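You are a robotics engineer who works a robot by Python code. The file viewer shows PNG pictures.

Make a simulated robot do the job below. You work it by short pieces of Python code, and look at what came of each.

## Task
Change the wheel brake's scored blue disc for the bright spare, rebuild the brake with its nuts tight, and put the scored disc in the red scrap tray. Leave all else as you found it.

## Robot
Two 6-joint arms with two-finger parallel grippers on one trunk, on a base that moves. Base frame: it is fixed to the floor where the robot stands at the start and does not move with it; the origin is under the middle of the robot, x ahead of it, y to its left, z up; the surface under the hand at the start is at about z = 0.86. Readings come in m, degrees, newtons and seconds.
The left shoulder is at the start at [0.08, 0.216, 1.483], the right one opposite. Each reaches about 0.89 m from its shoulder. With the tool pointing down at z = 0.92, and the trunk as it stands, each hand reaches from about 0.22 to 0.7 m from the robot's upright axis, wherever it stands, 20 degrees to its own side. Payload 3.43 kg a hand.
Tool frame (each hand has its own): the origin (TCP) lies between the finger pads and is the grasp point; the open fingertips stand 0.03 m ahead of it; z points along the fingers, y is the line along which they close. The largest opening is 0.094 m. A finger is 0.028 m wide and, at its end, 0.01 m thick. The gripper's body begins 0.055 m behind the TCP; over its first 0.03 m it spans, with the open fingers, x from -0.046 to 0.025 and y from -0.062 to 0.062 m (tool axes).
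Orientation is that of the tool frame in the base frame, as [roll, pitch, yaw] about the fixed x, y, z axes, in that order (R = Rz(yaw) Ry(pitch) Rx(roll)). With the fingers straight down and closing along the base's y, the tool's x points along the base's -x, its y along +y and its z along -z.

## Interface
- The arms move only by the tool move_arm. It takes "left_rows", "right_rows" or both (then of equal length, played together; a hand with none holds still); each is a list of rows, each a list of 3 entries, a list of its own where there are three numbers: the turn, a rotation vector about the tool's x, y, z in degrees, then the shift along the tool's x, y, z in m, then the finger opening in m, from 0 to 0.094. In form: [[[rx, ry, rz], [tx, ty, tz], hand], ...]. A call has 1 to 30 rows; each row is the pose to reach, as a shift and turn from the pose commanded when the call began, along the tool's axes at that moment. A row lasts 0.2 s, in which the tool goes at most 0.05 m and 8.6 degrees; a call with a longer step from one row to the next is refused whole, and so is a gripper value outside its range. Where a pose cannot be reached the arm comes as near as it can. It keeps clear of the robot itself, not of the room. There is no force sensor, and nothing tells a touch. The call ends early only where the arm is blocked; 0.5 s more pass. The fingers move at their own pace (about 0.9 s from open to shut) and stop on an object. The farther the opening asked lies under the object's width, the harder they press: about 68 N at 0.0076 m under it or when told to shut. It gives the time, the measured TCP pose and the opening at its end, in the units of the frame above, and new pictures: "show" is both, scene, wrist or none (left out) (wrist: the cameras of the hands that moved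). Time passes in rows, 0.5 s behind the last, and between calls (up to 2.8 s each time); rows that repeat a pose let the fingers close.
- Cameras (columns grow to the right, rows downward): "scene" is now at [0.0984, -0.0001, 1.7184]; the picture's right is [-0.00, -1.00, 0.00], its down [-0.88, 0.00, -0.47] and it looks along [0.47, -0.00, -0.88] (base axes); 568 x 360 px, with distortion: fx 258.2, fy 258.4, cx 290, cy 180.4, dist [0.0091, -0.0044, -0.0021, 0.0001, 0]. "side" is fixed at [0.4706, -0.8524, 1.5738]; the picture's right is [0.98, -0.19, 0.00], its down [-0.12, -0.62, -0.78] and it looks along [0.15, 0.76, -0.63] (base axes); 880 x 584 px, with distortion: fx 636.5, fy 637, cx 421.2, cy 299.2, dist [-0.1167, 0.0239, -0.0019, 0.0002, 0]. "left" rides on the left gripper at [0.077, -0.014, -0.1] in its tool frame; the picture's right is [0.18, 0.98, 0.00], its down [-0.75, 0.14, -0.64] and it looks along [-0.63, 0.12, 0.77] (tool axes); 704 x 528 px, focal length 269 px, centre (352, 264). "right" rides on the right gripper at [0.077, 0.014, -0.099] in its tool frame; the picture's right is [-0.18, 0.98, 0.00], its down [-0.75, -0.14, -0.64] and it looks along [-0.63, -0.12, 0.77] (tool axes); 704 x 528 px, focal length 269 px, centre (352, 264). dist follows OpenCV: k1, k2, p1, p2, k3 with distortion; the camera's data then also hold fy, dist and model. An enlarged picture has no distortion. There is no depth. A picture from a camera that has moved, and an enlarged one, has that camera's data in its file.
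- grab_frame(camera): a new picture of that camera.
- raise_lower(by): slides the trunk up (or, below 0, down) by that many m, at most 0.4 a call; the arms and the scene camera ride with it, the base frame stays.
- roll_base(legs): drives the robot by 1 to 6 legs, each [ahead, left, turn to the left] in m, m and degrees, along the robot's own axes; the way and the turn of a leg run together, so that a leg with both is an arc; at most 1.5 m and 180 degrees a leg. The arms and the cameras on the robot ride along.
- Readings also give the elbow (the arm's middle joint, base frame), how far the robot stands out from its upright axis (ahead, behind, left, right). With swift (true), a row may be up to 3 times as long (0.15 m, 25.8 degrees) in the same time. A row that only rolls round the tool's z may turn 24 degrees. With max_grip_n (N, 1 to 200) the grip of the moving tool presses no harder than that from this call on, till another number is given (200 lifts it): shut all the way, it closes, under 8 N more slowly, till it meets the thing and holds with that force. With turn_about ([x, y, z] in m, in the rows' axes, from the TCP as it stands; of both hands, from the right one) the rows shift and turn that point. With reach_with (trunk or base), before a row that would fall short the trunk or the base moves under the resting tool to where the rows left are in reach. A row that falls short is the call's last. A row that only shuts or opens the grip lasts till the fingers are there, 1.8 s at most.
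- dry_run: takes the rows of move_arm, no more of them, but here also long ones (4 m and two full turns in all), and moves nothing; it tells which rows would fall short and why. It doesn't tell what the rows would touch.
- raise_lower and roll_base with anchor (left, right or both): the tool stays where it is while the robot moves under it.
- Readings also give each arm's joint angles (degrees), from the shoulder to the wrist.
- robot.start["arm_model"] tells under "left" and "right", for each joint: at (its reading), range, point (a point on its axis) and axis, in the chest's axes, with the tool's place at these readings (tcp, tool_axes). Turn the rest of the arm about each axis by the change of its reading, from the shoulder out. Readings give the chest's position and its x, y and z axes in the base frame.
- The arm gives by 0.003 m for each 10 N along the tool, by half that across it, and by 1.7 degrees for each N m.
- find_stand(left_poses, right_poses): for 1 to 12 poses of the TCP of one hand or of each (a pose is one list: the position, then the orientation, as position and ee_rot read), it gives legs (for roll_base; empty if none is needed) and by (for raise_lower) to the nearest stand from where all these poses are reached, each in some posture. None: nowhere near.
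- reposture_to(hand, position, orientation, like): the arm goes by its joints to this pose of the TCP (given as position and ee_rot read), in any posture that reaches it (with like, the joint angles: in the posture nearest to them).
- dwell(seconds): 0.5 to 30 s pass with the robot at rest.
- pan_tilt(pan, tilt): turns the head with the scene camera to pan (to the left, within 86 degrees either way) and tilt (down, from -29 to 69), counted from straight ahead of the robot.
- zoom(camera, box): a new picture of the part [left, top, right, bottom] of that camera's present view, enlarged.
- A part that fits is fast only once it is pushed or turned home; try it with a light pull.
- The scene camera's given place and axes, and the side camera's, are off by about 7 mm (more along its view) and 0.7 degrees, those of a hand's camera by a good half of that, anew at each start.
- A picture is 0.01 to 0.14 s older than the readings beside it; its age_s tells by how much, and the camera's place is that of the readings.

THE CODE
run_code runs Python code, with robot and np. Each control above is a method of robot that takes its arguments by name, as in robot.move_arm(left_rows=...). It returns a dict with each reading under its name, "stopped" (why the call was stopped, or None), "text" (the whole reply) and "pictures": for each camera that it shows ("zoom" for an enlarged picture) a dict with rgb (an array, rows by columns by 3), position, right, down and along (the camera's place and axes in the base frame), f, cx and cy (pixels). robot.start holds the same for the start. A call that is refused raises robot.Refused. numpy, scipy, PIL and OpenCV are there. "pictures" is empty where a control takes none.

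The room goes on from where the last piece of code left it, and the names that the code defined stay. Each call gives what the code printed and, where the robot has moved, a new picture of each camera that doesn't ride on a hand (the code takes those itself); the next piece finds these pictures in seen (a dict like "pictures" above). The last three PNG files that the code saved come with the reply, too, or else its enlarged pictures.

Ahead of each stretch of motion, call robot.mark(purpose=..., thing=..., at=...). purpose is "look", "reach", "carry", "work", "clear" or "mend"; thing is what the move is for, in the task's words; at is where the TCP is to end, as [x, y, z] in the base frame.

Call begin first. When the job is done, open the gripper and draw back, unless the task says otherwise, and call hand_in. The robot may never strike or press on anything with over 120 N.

Request:
begin()

```text
The code runs in /workdir/runs/start0.
time_s: 0.0
left_position: [0.5019, 0.3014, 0.9995]
left_ee_rot: [180.0, 0.0, 180.0]
left_grip_width: 0.0942
left_joint angles: [11.5, 13.0, 0.0, 95.8, 0.0, -108.8, -11.5]
left_elbow: [0.1957, 0.2404, 1.138]
right_position: [0.6238, -0.1349, 1.1043]
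right_ee_rot: [-180.0, 0.1, 180.0]
right_grip_width: 0.0941
right_joint angles: [-8.5, 36.4, 0.0, 77.8, 0.0, -114.2, 8.5]
right_elbow: [0.3218, -0.1792, 1.2128]
trunk travel left (down, up): [-0.814, 0.026]
robot x, y, heading: [-0.0028, 0.0016, -0.1]
stands out: [0.67, 0.332, 0.363, 0.304]
chest position: [0.0002, -0.0003, 1.4827]
chest axes: [[1.0, 0.0, -0.0003], [0.0, 1.0, 0.0], [0.0003, 0.0, 1.0]]
head pan, tilt: [-0.2, 62.2]
at 0 s; pictures: scene, side
```

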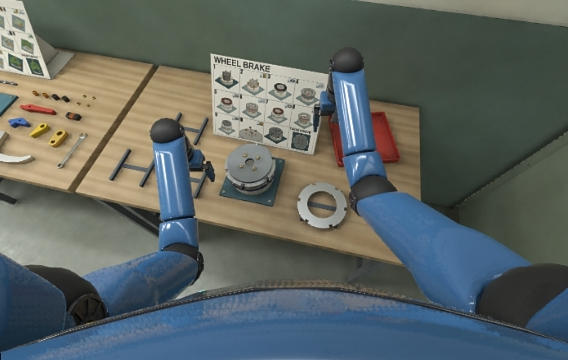

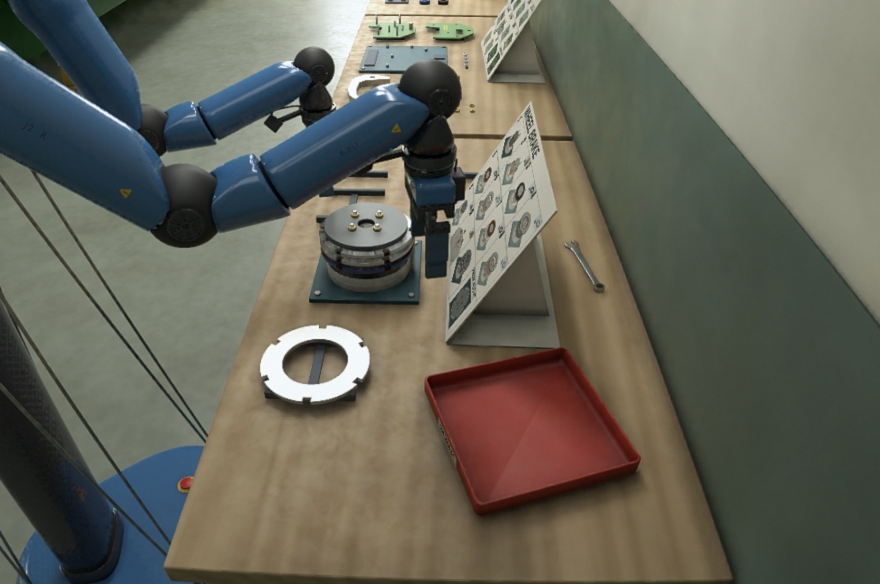

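```python
from PIL import Image
print(robot.start.keys())
print(robot.start['arm_model'])
def save(p,name): Image.fromarray(p['rgb']).save(name)
r=robot.zoom(camera='scene',box=[200,45,340,165]); save(r['pictures']['zoom'],'a.png')
r=robot.zoom(camera='scene',box=[205,130,300,215]); save(r['pictures']['zoom'],'b.png')
r=robot.zoom(camera='side',box=[295,180,445,310]); save(r['pictures']['zoom'],'c.png')
print(r['text'])
```

```text
dict_keys(['stopped', 'text', 'time_s', 'left_position', 'left_ee_rot', 'left_grip_width', 'left_joint angles', 'left_elbow', 'right_position', 'right_ee_rot', 'right_grip_width', 'right_joint angles', 'right_elbow', 'trunk travel left (down, up)', 'robot x, y, heading', 'stands out', 'chest position', 'chest axes', 'head pan, tilt', 'pictures', 'arm_model'])
{'left': {'at': [11.51, 12.96, 0.0, 95.83, 0.0, -108.79, -11.51], 'range': [[-107.0, 107.0], [-66.0, 124.0], [0.0, 0.0], [2.0, 147.0], [-164.0, 164.0], [-115.0, 115.0], [-172.0, 172.0]], 'point': [[0.0796, 0.2156, 0.1021], [0.0796, 0.2156, 0.0002], [0.1035, 0.2204, -0.1057], [0.1947, 0.239, -0.3446], [0.3006, 0.2606, -0.3469], [0.5009, 0.3014, -0.2773], [0.5009, 0.3014, -0.3473]], 'axis': [[-0.0003, 0.0, 1.0], [0.1996, -0.9799, 0.0], [0.0, 0.0, 0.0], [0.1996, -0.9799, 0.0], [-0.9276, -0.1889, -0.3224], [0.1996, -0.9799, 0.0], [-0.0003, -0.0001, 1.0]], 'slides': [False, False, False, False, False, False, False], 'tcp': [0.501, 0.3014, -0.4823], 'tool_axes': [[-1.0, 0.0, -0.0003], [0.0, 1.0, 0.0001], [0.0003, 0.0001, -1.0]]}, 'right': {'at': [-8.49, 36.39, 0.0, 77.82, -0.01, -114.2, 8.49], 'range': [[-107.0, 107.0], [-66.0, 124.0], [0.0, 0.0], [2.0, 147.0], [-164.0, 164.0], [-115.0, 115.0], [-172.0, 172.0]], 'point': [[0.0796, -0.2157, 0.1021], [0.0796, -0.2157, 0.0002], [0.1434, -0.2062,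 -0.0873], [0.3218, -0.1795, -0.2695], [0.4285, -0.1636, -0.2616], [0.6232, -0.1345, -0.173], [0.6233, -0.1345, -0.243]], 'axis': [[0.0003, 0.0, -1.0], [0.1477, -0.989, 0.0], [0.0, 0.0, 0.0], [0.1477, -0.989, 0.0], [0.902, 0.1347, 0.4102], [0.1476, -0.989, 0.0001], [0.0003, 0.0, -1.0]], 'slides': [False, False, False, False, False, False, False], 'tcp': [0.6233, -0.1345, -0.378], 'tool_axes': [[-1.0, 0.0, -0.0003], [0.0, 1.0, 0.0], [0.0003, 0.0, -1.0]]}}
4.44 times; it has an f, cx and cy of its own
at 0 s; pictures: a.png, b.png, c.png
```

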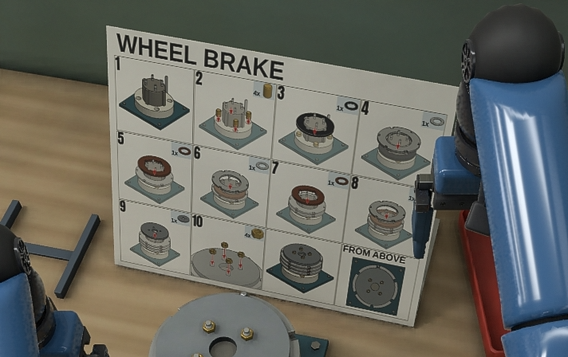

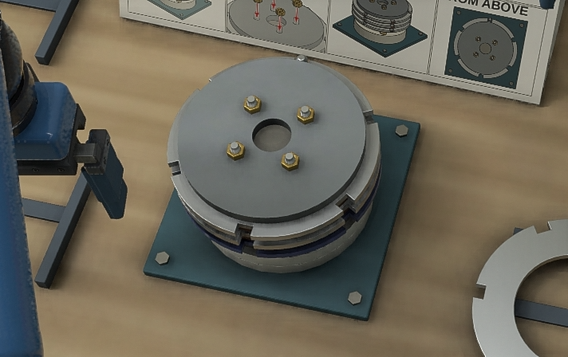

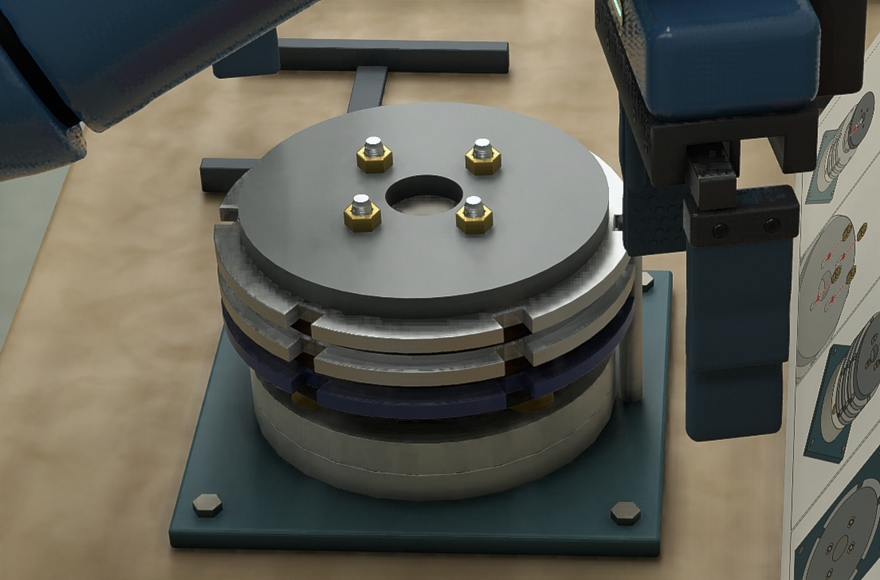

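```python
def big(p,name,s=2):
    im=Image.fromarray(p['rgb']); im.resize((im.width*s,im.height*s),Image.LANCZOS).save(name)
r=robot.zoom(camera='scene',box=[210,55,285,105]); big(r['pictures']['zoom'],'a.png')
r=robot.zoom(camera='scene',box=[260,62,335,112]); big(r['pictures']['zoom'],'b.png')
r=robot.zoom(camera='scene',box=[210,95,320,160]); big(r['pictures']['zoom'],'c.png')
```

```text
at 0 s; pictures: a.png, b.png, c.png
```

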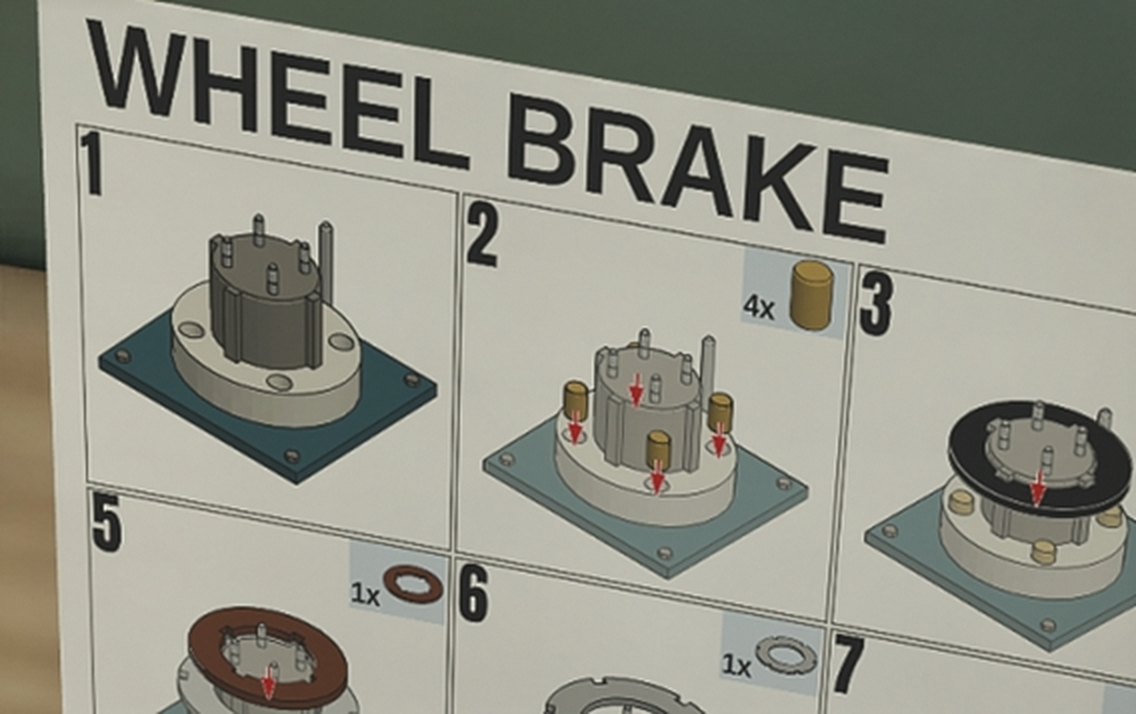

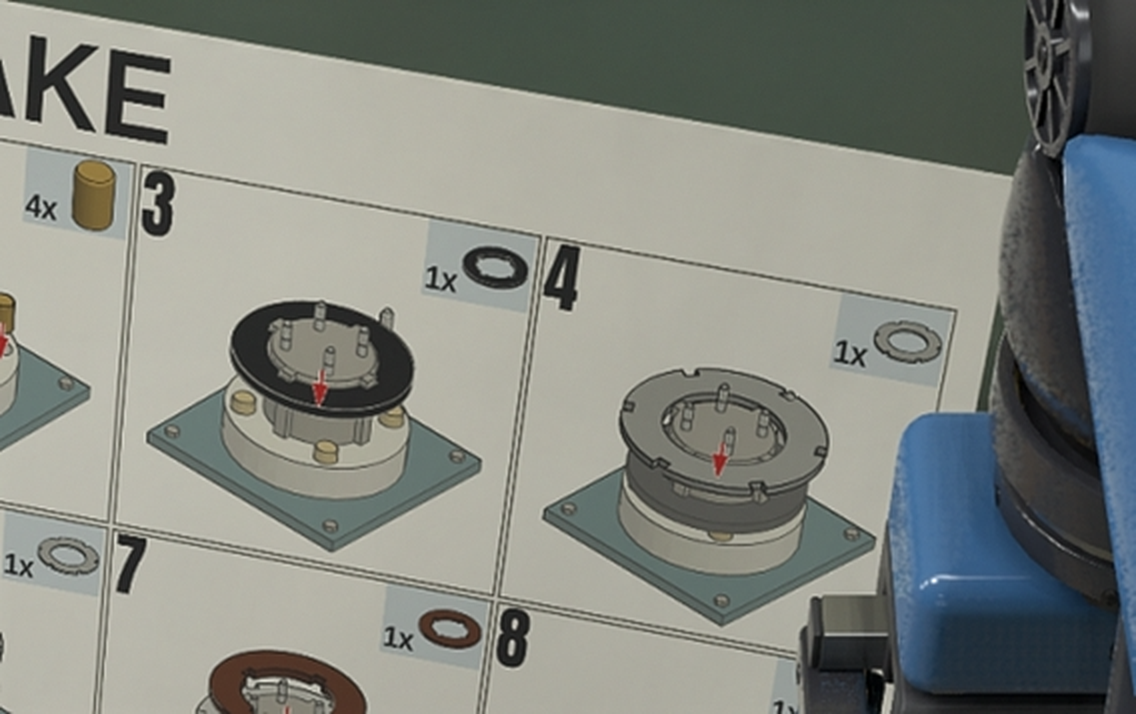

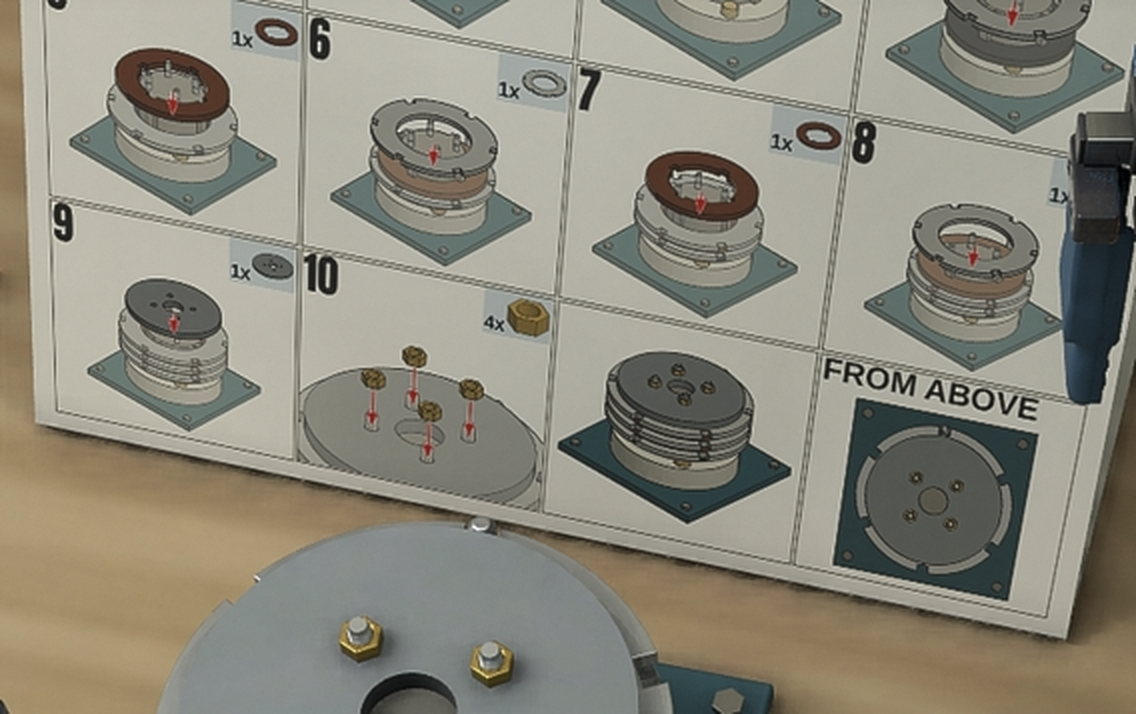

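```python
r=robot.grab_frame(camera='left'); big(r['pictures']['left'],'a.png'); L0=r['pictures']['left']
r=robot.grab_frame(camera='right'); big(r['pictures']['right'],'b.png'); R0=r['pictures']['right']
r=robot.zoom(camera='side',box=[240,305,390,425]); save(r['pictures']['zoom'],'c.png')
print({k:v for k,v in L0.items() if k!='rgb'})
```

```text
{'position': array([0.4233, 0.2867, 1.0992]), 'right': array([-1.842e-01,  9.829e-01, -3.000e-04]), 'down': array([0.7538, 0.1415, 0.6417]), 'along': array([ 0.6307,  0.118 , -0.767 ]), 'f': 269.4, 'cx': 352.0, 'cy': 264.0, 'age_s': 0.041}
at 0 s; pictures: a.png, b.png, c.png
```

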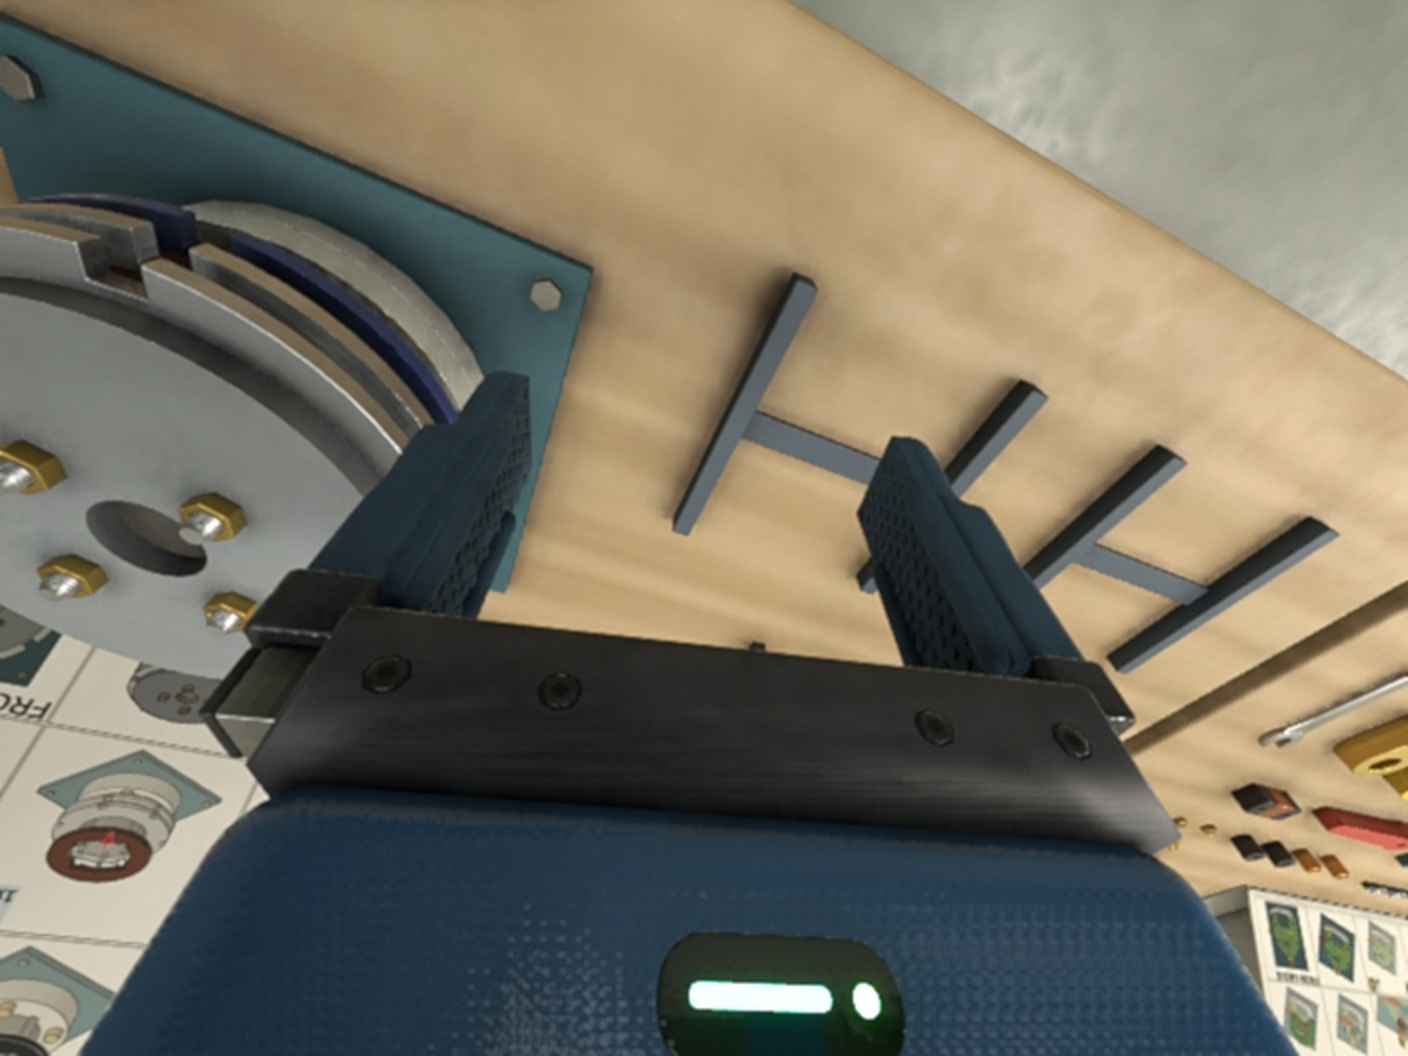

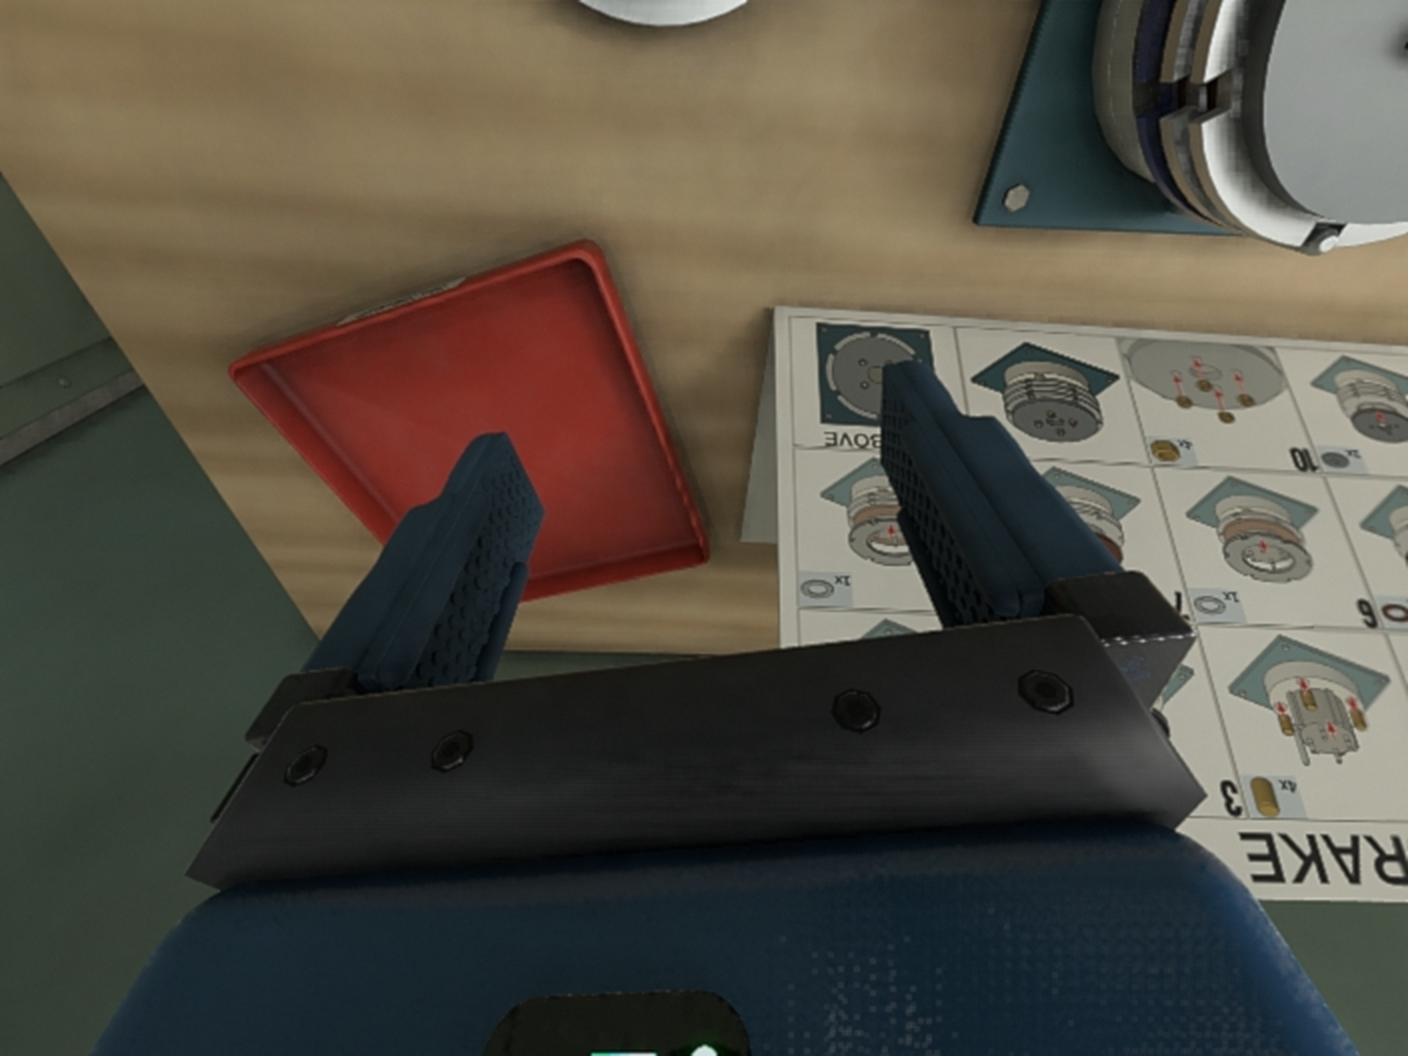

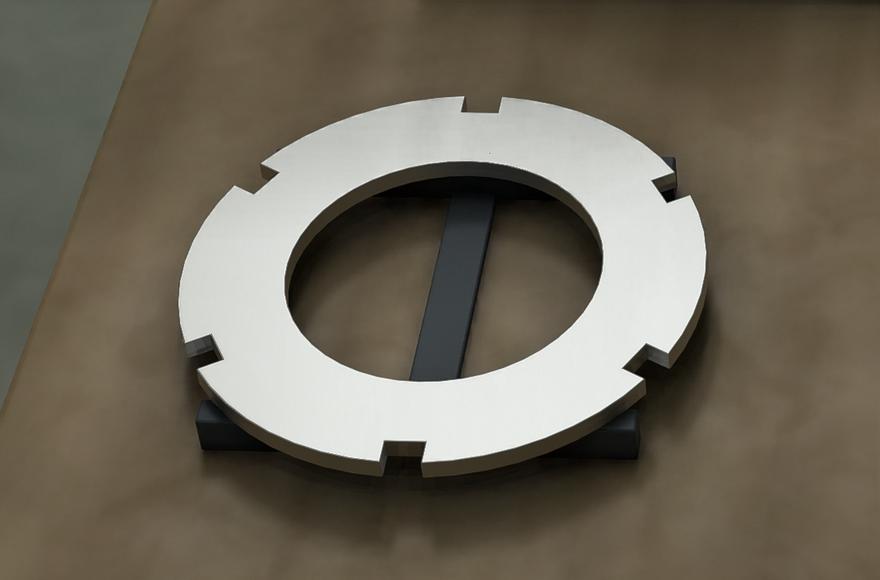

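```python
for k,p in robot.start['pictures'].items(): print(k,{a:b for a,b in p.items() if a!='rgb'})
r=robot.zoom(camera='scene',box=[70,90,230,210]); big(r['pictures']['zoom'],'a.png')
print({a:b for a,b in r['pictures']['zoom'].items() if a!='rgb'})
r=robot.zoom(camera='side',box=[510,215,660,315]); save(r['pictures']['zoom'],'b.png')
r=robot.zoom(camera='scene',box=[280,95,430,250]); big(r['pictures']['zoom'],'c.png')
```

```text
scene {'position': array([ 9.8400e-02, -1.0000e-04,  1.7184e+00]), 'right': array([-0.0033, -1.    ,  0.    ]), 'down': array([-0.8847,  0.0029, -0.4662]), 'along': array([ 0.4662, -0.0016, -0.8847]), 'f': 258.2, 'cx': 290.0, 'cy': 180.4, 'fy': 258.4, 'dist': array([ 0.0091, -0.0044, -0.0021,  0.0001,  0.    ]), 'model': 'radial', 'age_s': 0.049}
right {'position': array([ 0.5463, -0.1202,  1.2026]), 'right': array([ 1.835e-01,  9.830e-01, -4.000e-04]), 'down': array([ 0.7542, -0.1406,  0.6414]), 'along': array([ 0.6305, -0.1179, -0.7672]), 'f': 269.4, 'cx': 352.0, 'cy': 264.0, 'age_s': 0.053}
left {'position': array([0.4233, 0.2867, 1.0992]), 'right': array([-1.842e-01,  9.829e-01, -3.000e-04]), 'down': array([0.7538, 0.1415, 0.6417]), 'along': array([ 0.6307,  0.118 , -0.767 ]), 'f': 269.4, 'cx': 352.0, 'cy': 264.0, 'age_s': 0.041}
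side {'position': array([ 0.4706, -0.8524,  1.5738]), 'right': array([ 0.9809, -0.1946,  0.    ]), 'down': array([-0.1221, -0.6151, -0.7789]), 'along': array([ 0.1516,  0.764 , -0.6271]), 'f': 636.5, 'cx': 421.2, 'cy': 299.2, 'fy': 637.0, 'dist': array([-0.1167,  0.0239, -0.0019,  0.0002,  0.    ]), 'model': 'radial', 'age_s': 0.07}
{'position': array([ 9.8400e-02, -1.0000e-04,  1.7184e+00]), 'right': array([-0.0033, -1.    ,  0.    ]), 'down': array([-0.8847,  0.0029, -0.4662]), 'along': array([ 0.4662, -0.0016, -0.8847]), 'f': 770.2, 'cx': 700.2, 'cy': 268.3, 'age_s': 0.049}
at 0 s; pictures: a.png, b.png, c.png
```

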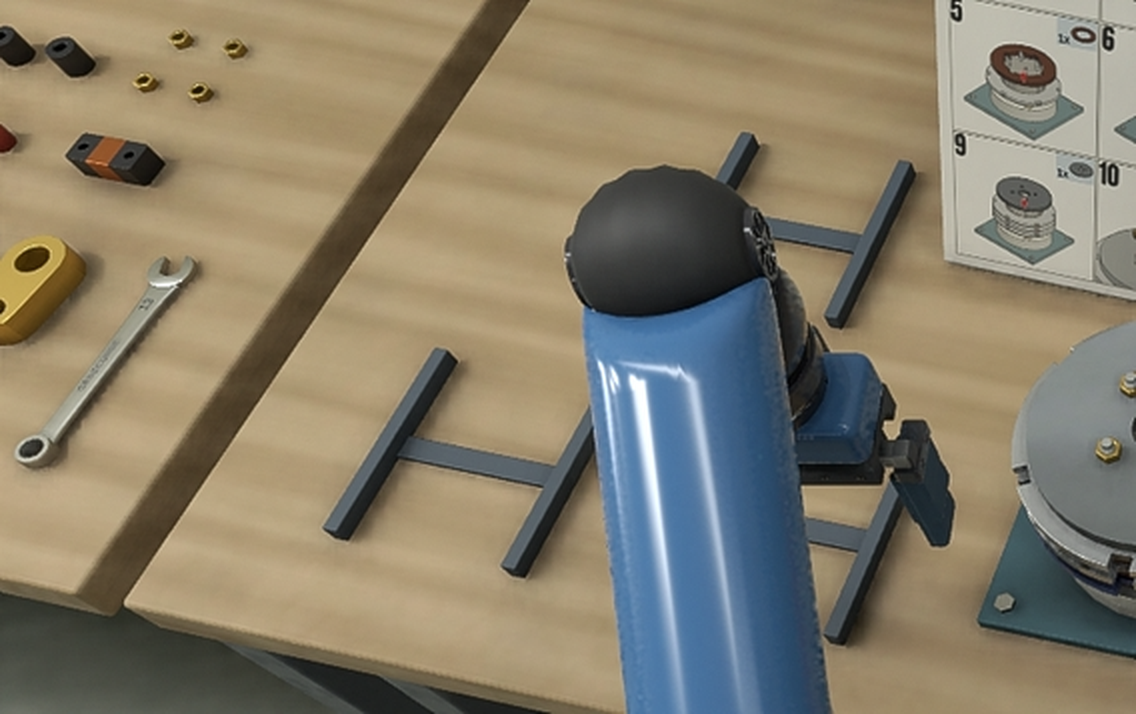

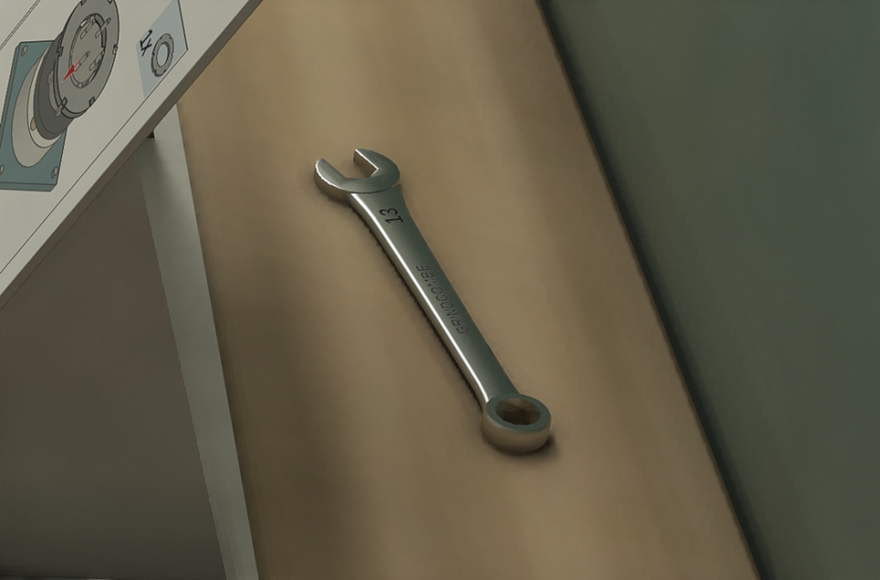

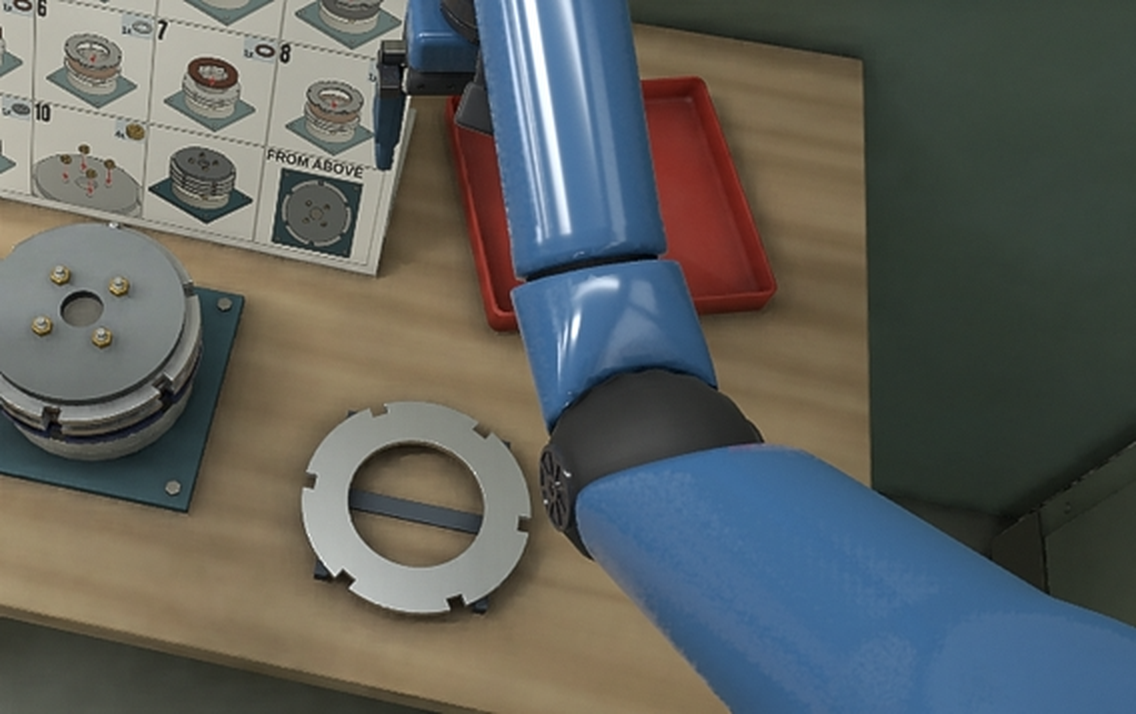

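```python
import cv2, pickle
from scipy.spatial.transform import Rotation as Rot
from scipy.optimize import least_squares
from PIL import ImageDraw
np.set_printoptions(precision=4,suppress=True,linewidth=160)
def camR(c): 
    M=np.stack([c['right'],c['down'],c['along']],1); u,s,vt=np.linalg.svd(M); return u@vt
def proj(c,P):
    P=np.atleast_2d(P); q=(P-c['position'])@camR(c); x=q[:,0]/q[:,2]; y=q[:,1]/q[:,2]
    if 'dist' in c:
        k1,k2,p1,p2,k3=c['dist']; r2=x*x+y*y; k=1+k1*r2+k2*r2**2+k3*r2**3
        x,y=x*k+2*p1*x*y+p2*(r2+2*x*x), y*k+p1*(r2+2*y*y)+2*p2*x*y
    return np.stack([c['f']*x+c['cx'],c.get('fy',c['f'])*y+c['cy']],1)
def ray(c,uv):
    uv=np.atleast_2d(np.array(uv,float))
    x=(uv[:,0]-c['cx'])/c['f']; y=(uv[:,1]-c['cy'])/c.get('fy',c['f'])
    if 'dist' in c:
        p=cv2.undistortPoints(np.stack([x,y],1)[:,None,:],np.eye(3),np.array(c['dist']))[:,0]; x,y=p[:,0],p[:,1]
    d=np.stack([x,y,np.ones_like(x)],1)@camR(c).T
    return d/np.linalg.norm(d,axis=1,keepdims=True)
def onz(c,uv,z):
    d=ray(c,uv); t=(z-c['position'][2])/d[:,2]; return c['position']+d*t[:,None]
def tri(obs):
    A=np.zeros((3,3)); b=np.zeros(3)
    for c,uv in obs:
        d=ray(c,uv)[0]; M=np.eye(3)-np.outer(d,d); A+=M; b+=M@c['position']
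    P=np.linalg.solve(A,b)
    return P,[float(np.linalg.norm(np.cross(P-c['position'],ray(c,uv)[0]))) for c,uv in obs]
def Z(cam,box): return robot.zoom(camera=cam,box=box)['pictures']['zoom']
def crop(p,box,s,name,grid=20):
    im=Image.fromarray(p['rgb']).crop(box); im=im.resize((im.width*s,im.height*s),Image.BICUBIC)
    d=ImageDraw.Draw(im)
    if grid:
        for x in range((box[0]//grid+1)*grid,box[2],grid):
            X=(x-box[0])*s; d.line([X,0,X,8],fill=(255,255,0)); d.text((X+2,8),str(x),fill=(255,255,0))
        for y in range((box[1]//grid+1)*grid,box[3],grid):
            Y=(y-box[1])*s; d.line([0,Y,8,Y],fill=(255,255,0)); d.text((10,Y-5),str(y),fill=(255,255,0))
    im.save(name)
S1=Z('scene',[205,140,300,210]); D1=Z('side',[295,195,445,310])
L1=Z('left',[0,0,320,380]); R1=Z('right',[470,0,704,150])
for p in (S1,D1,L1,R1): print(p['rgb'].shape,p['f'],p['cx'],p['cy'])
big(S1,'a.png'); big(L1,'b.png'); big(R1,'c.png')
```

```text
(357, 568, 3) 1318.0 475.0 205.9
(580, 880, 3) 3193.3 698.8 525.5
(528, 704, 3) 374.4 489.1 366.8
(528, 704, 3) 810.6 -355.0 794.3
at 0 s; pictures: a.png, b.png, c.png
```

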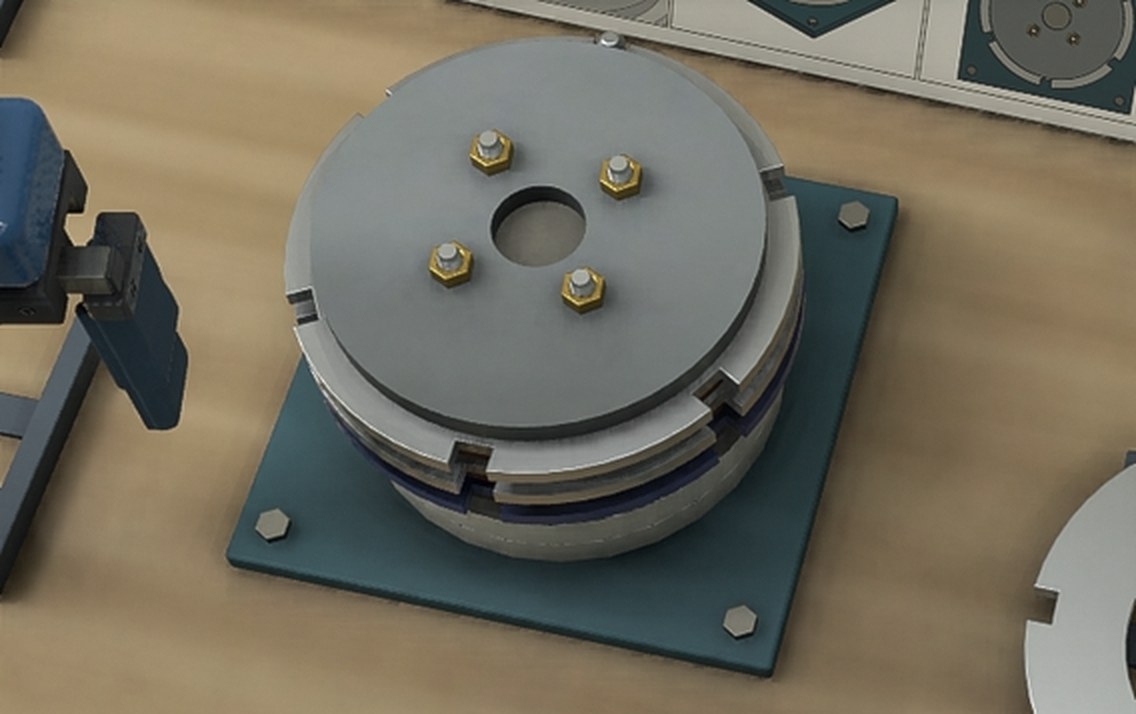

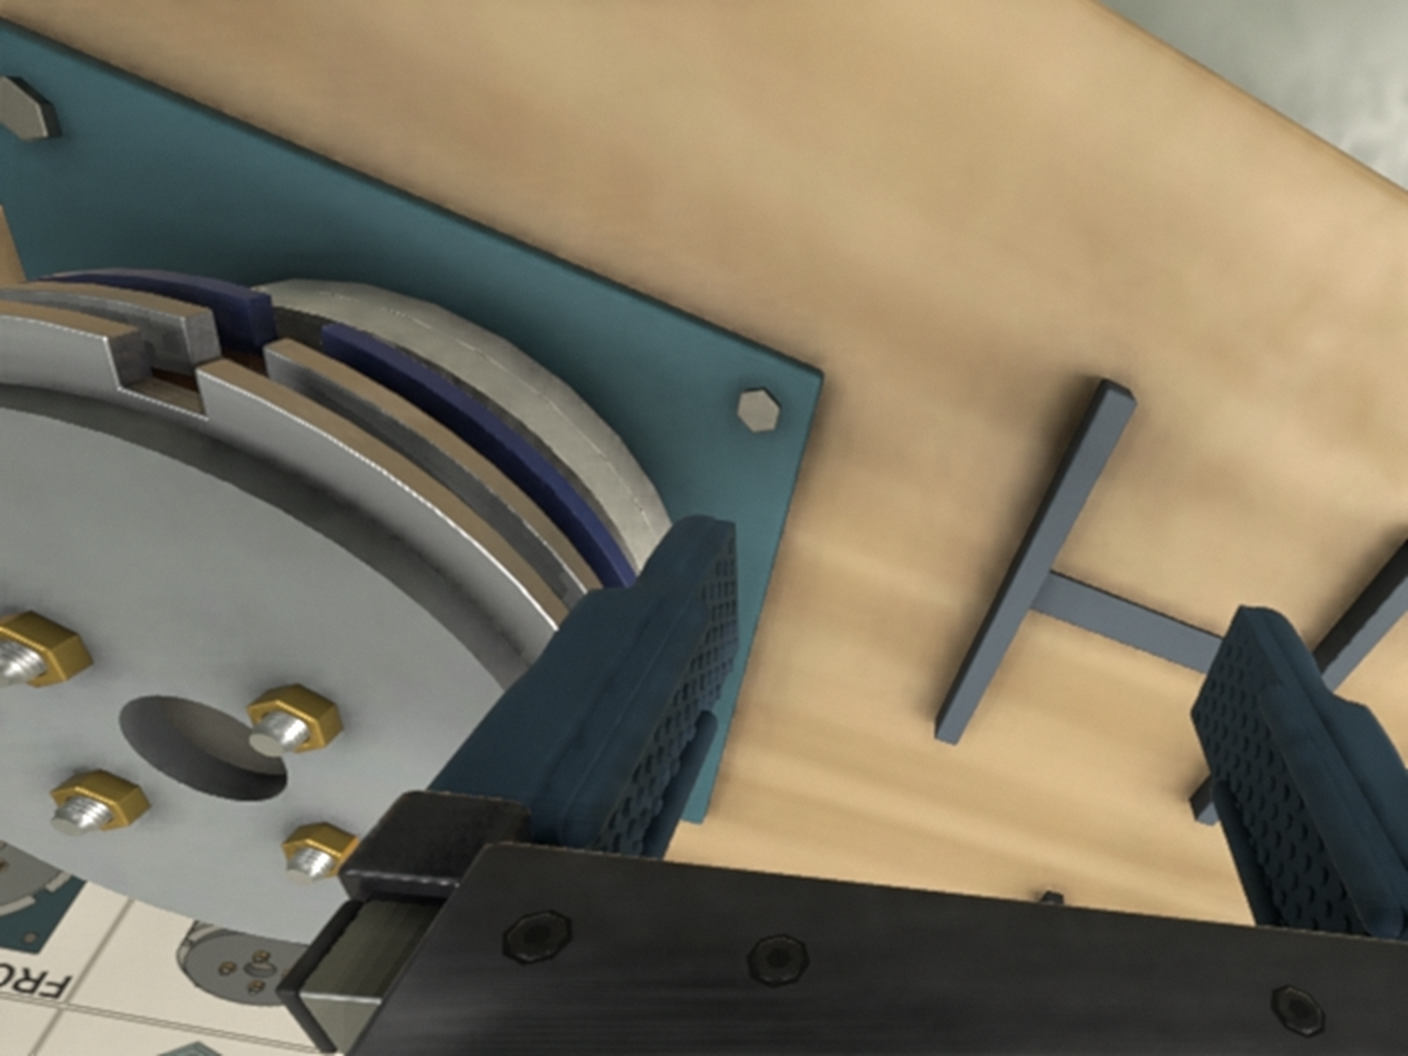

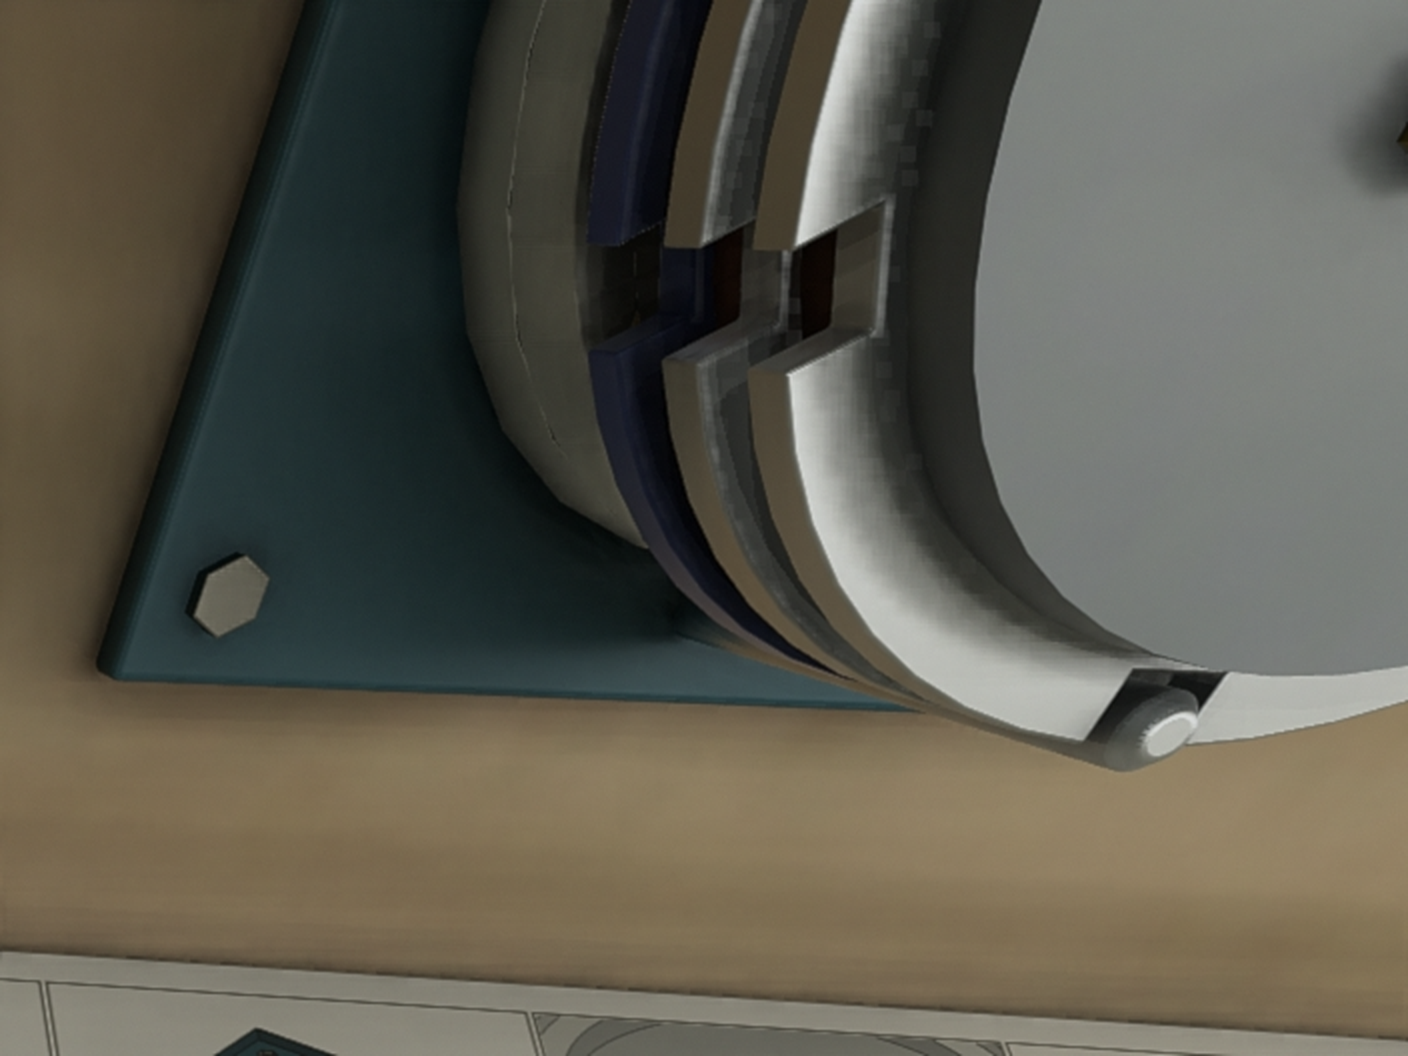

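```python
big(D1,'a.png')
D2=Z('side',[300,130,500,260]); big(D2,'b.png')
```

```text
at 0 s; pictures: a.png, b.png
```

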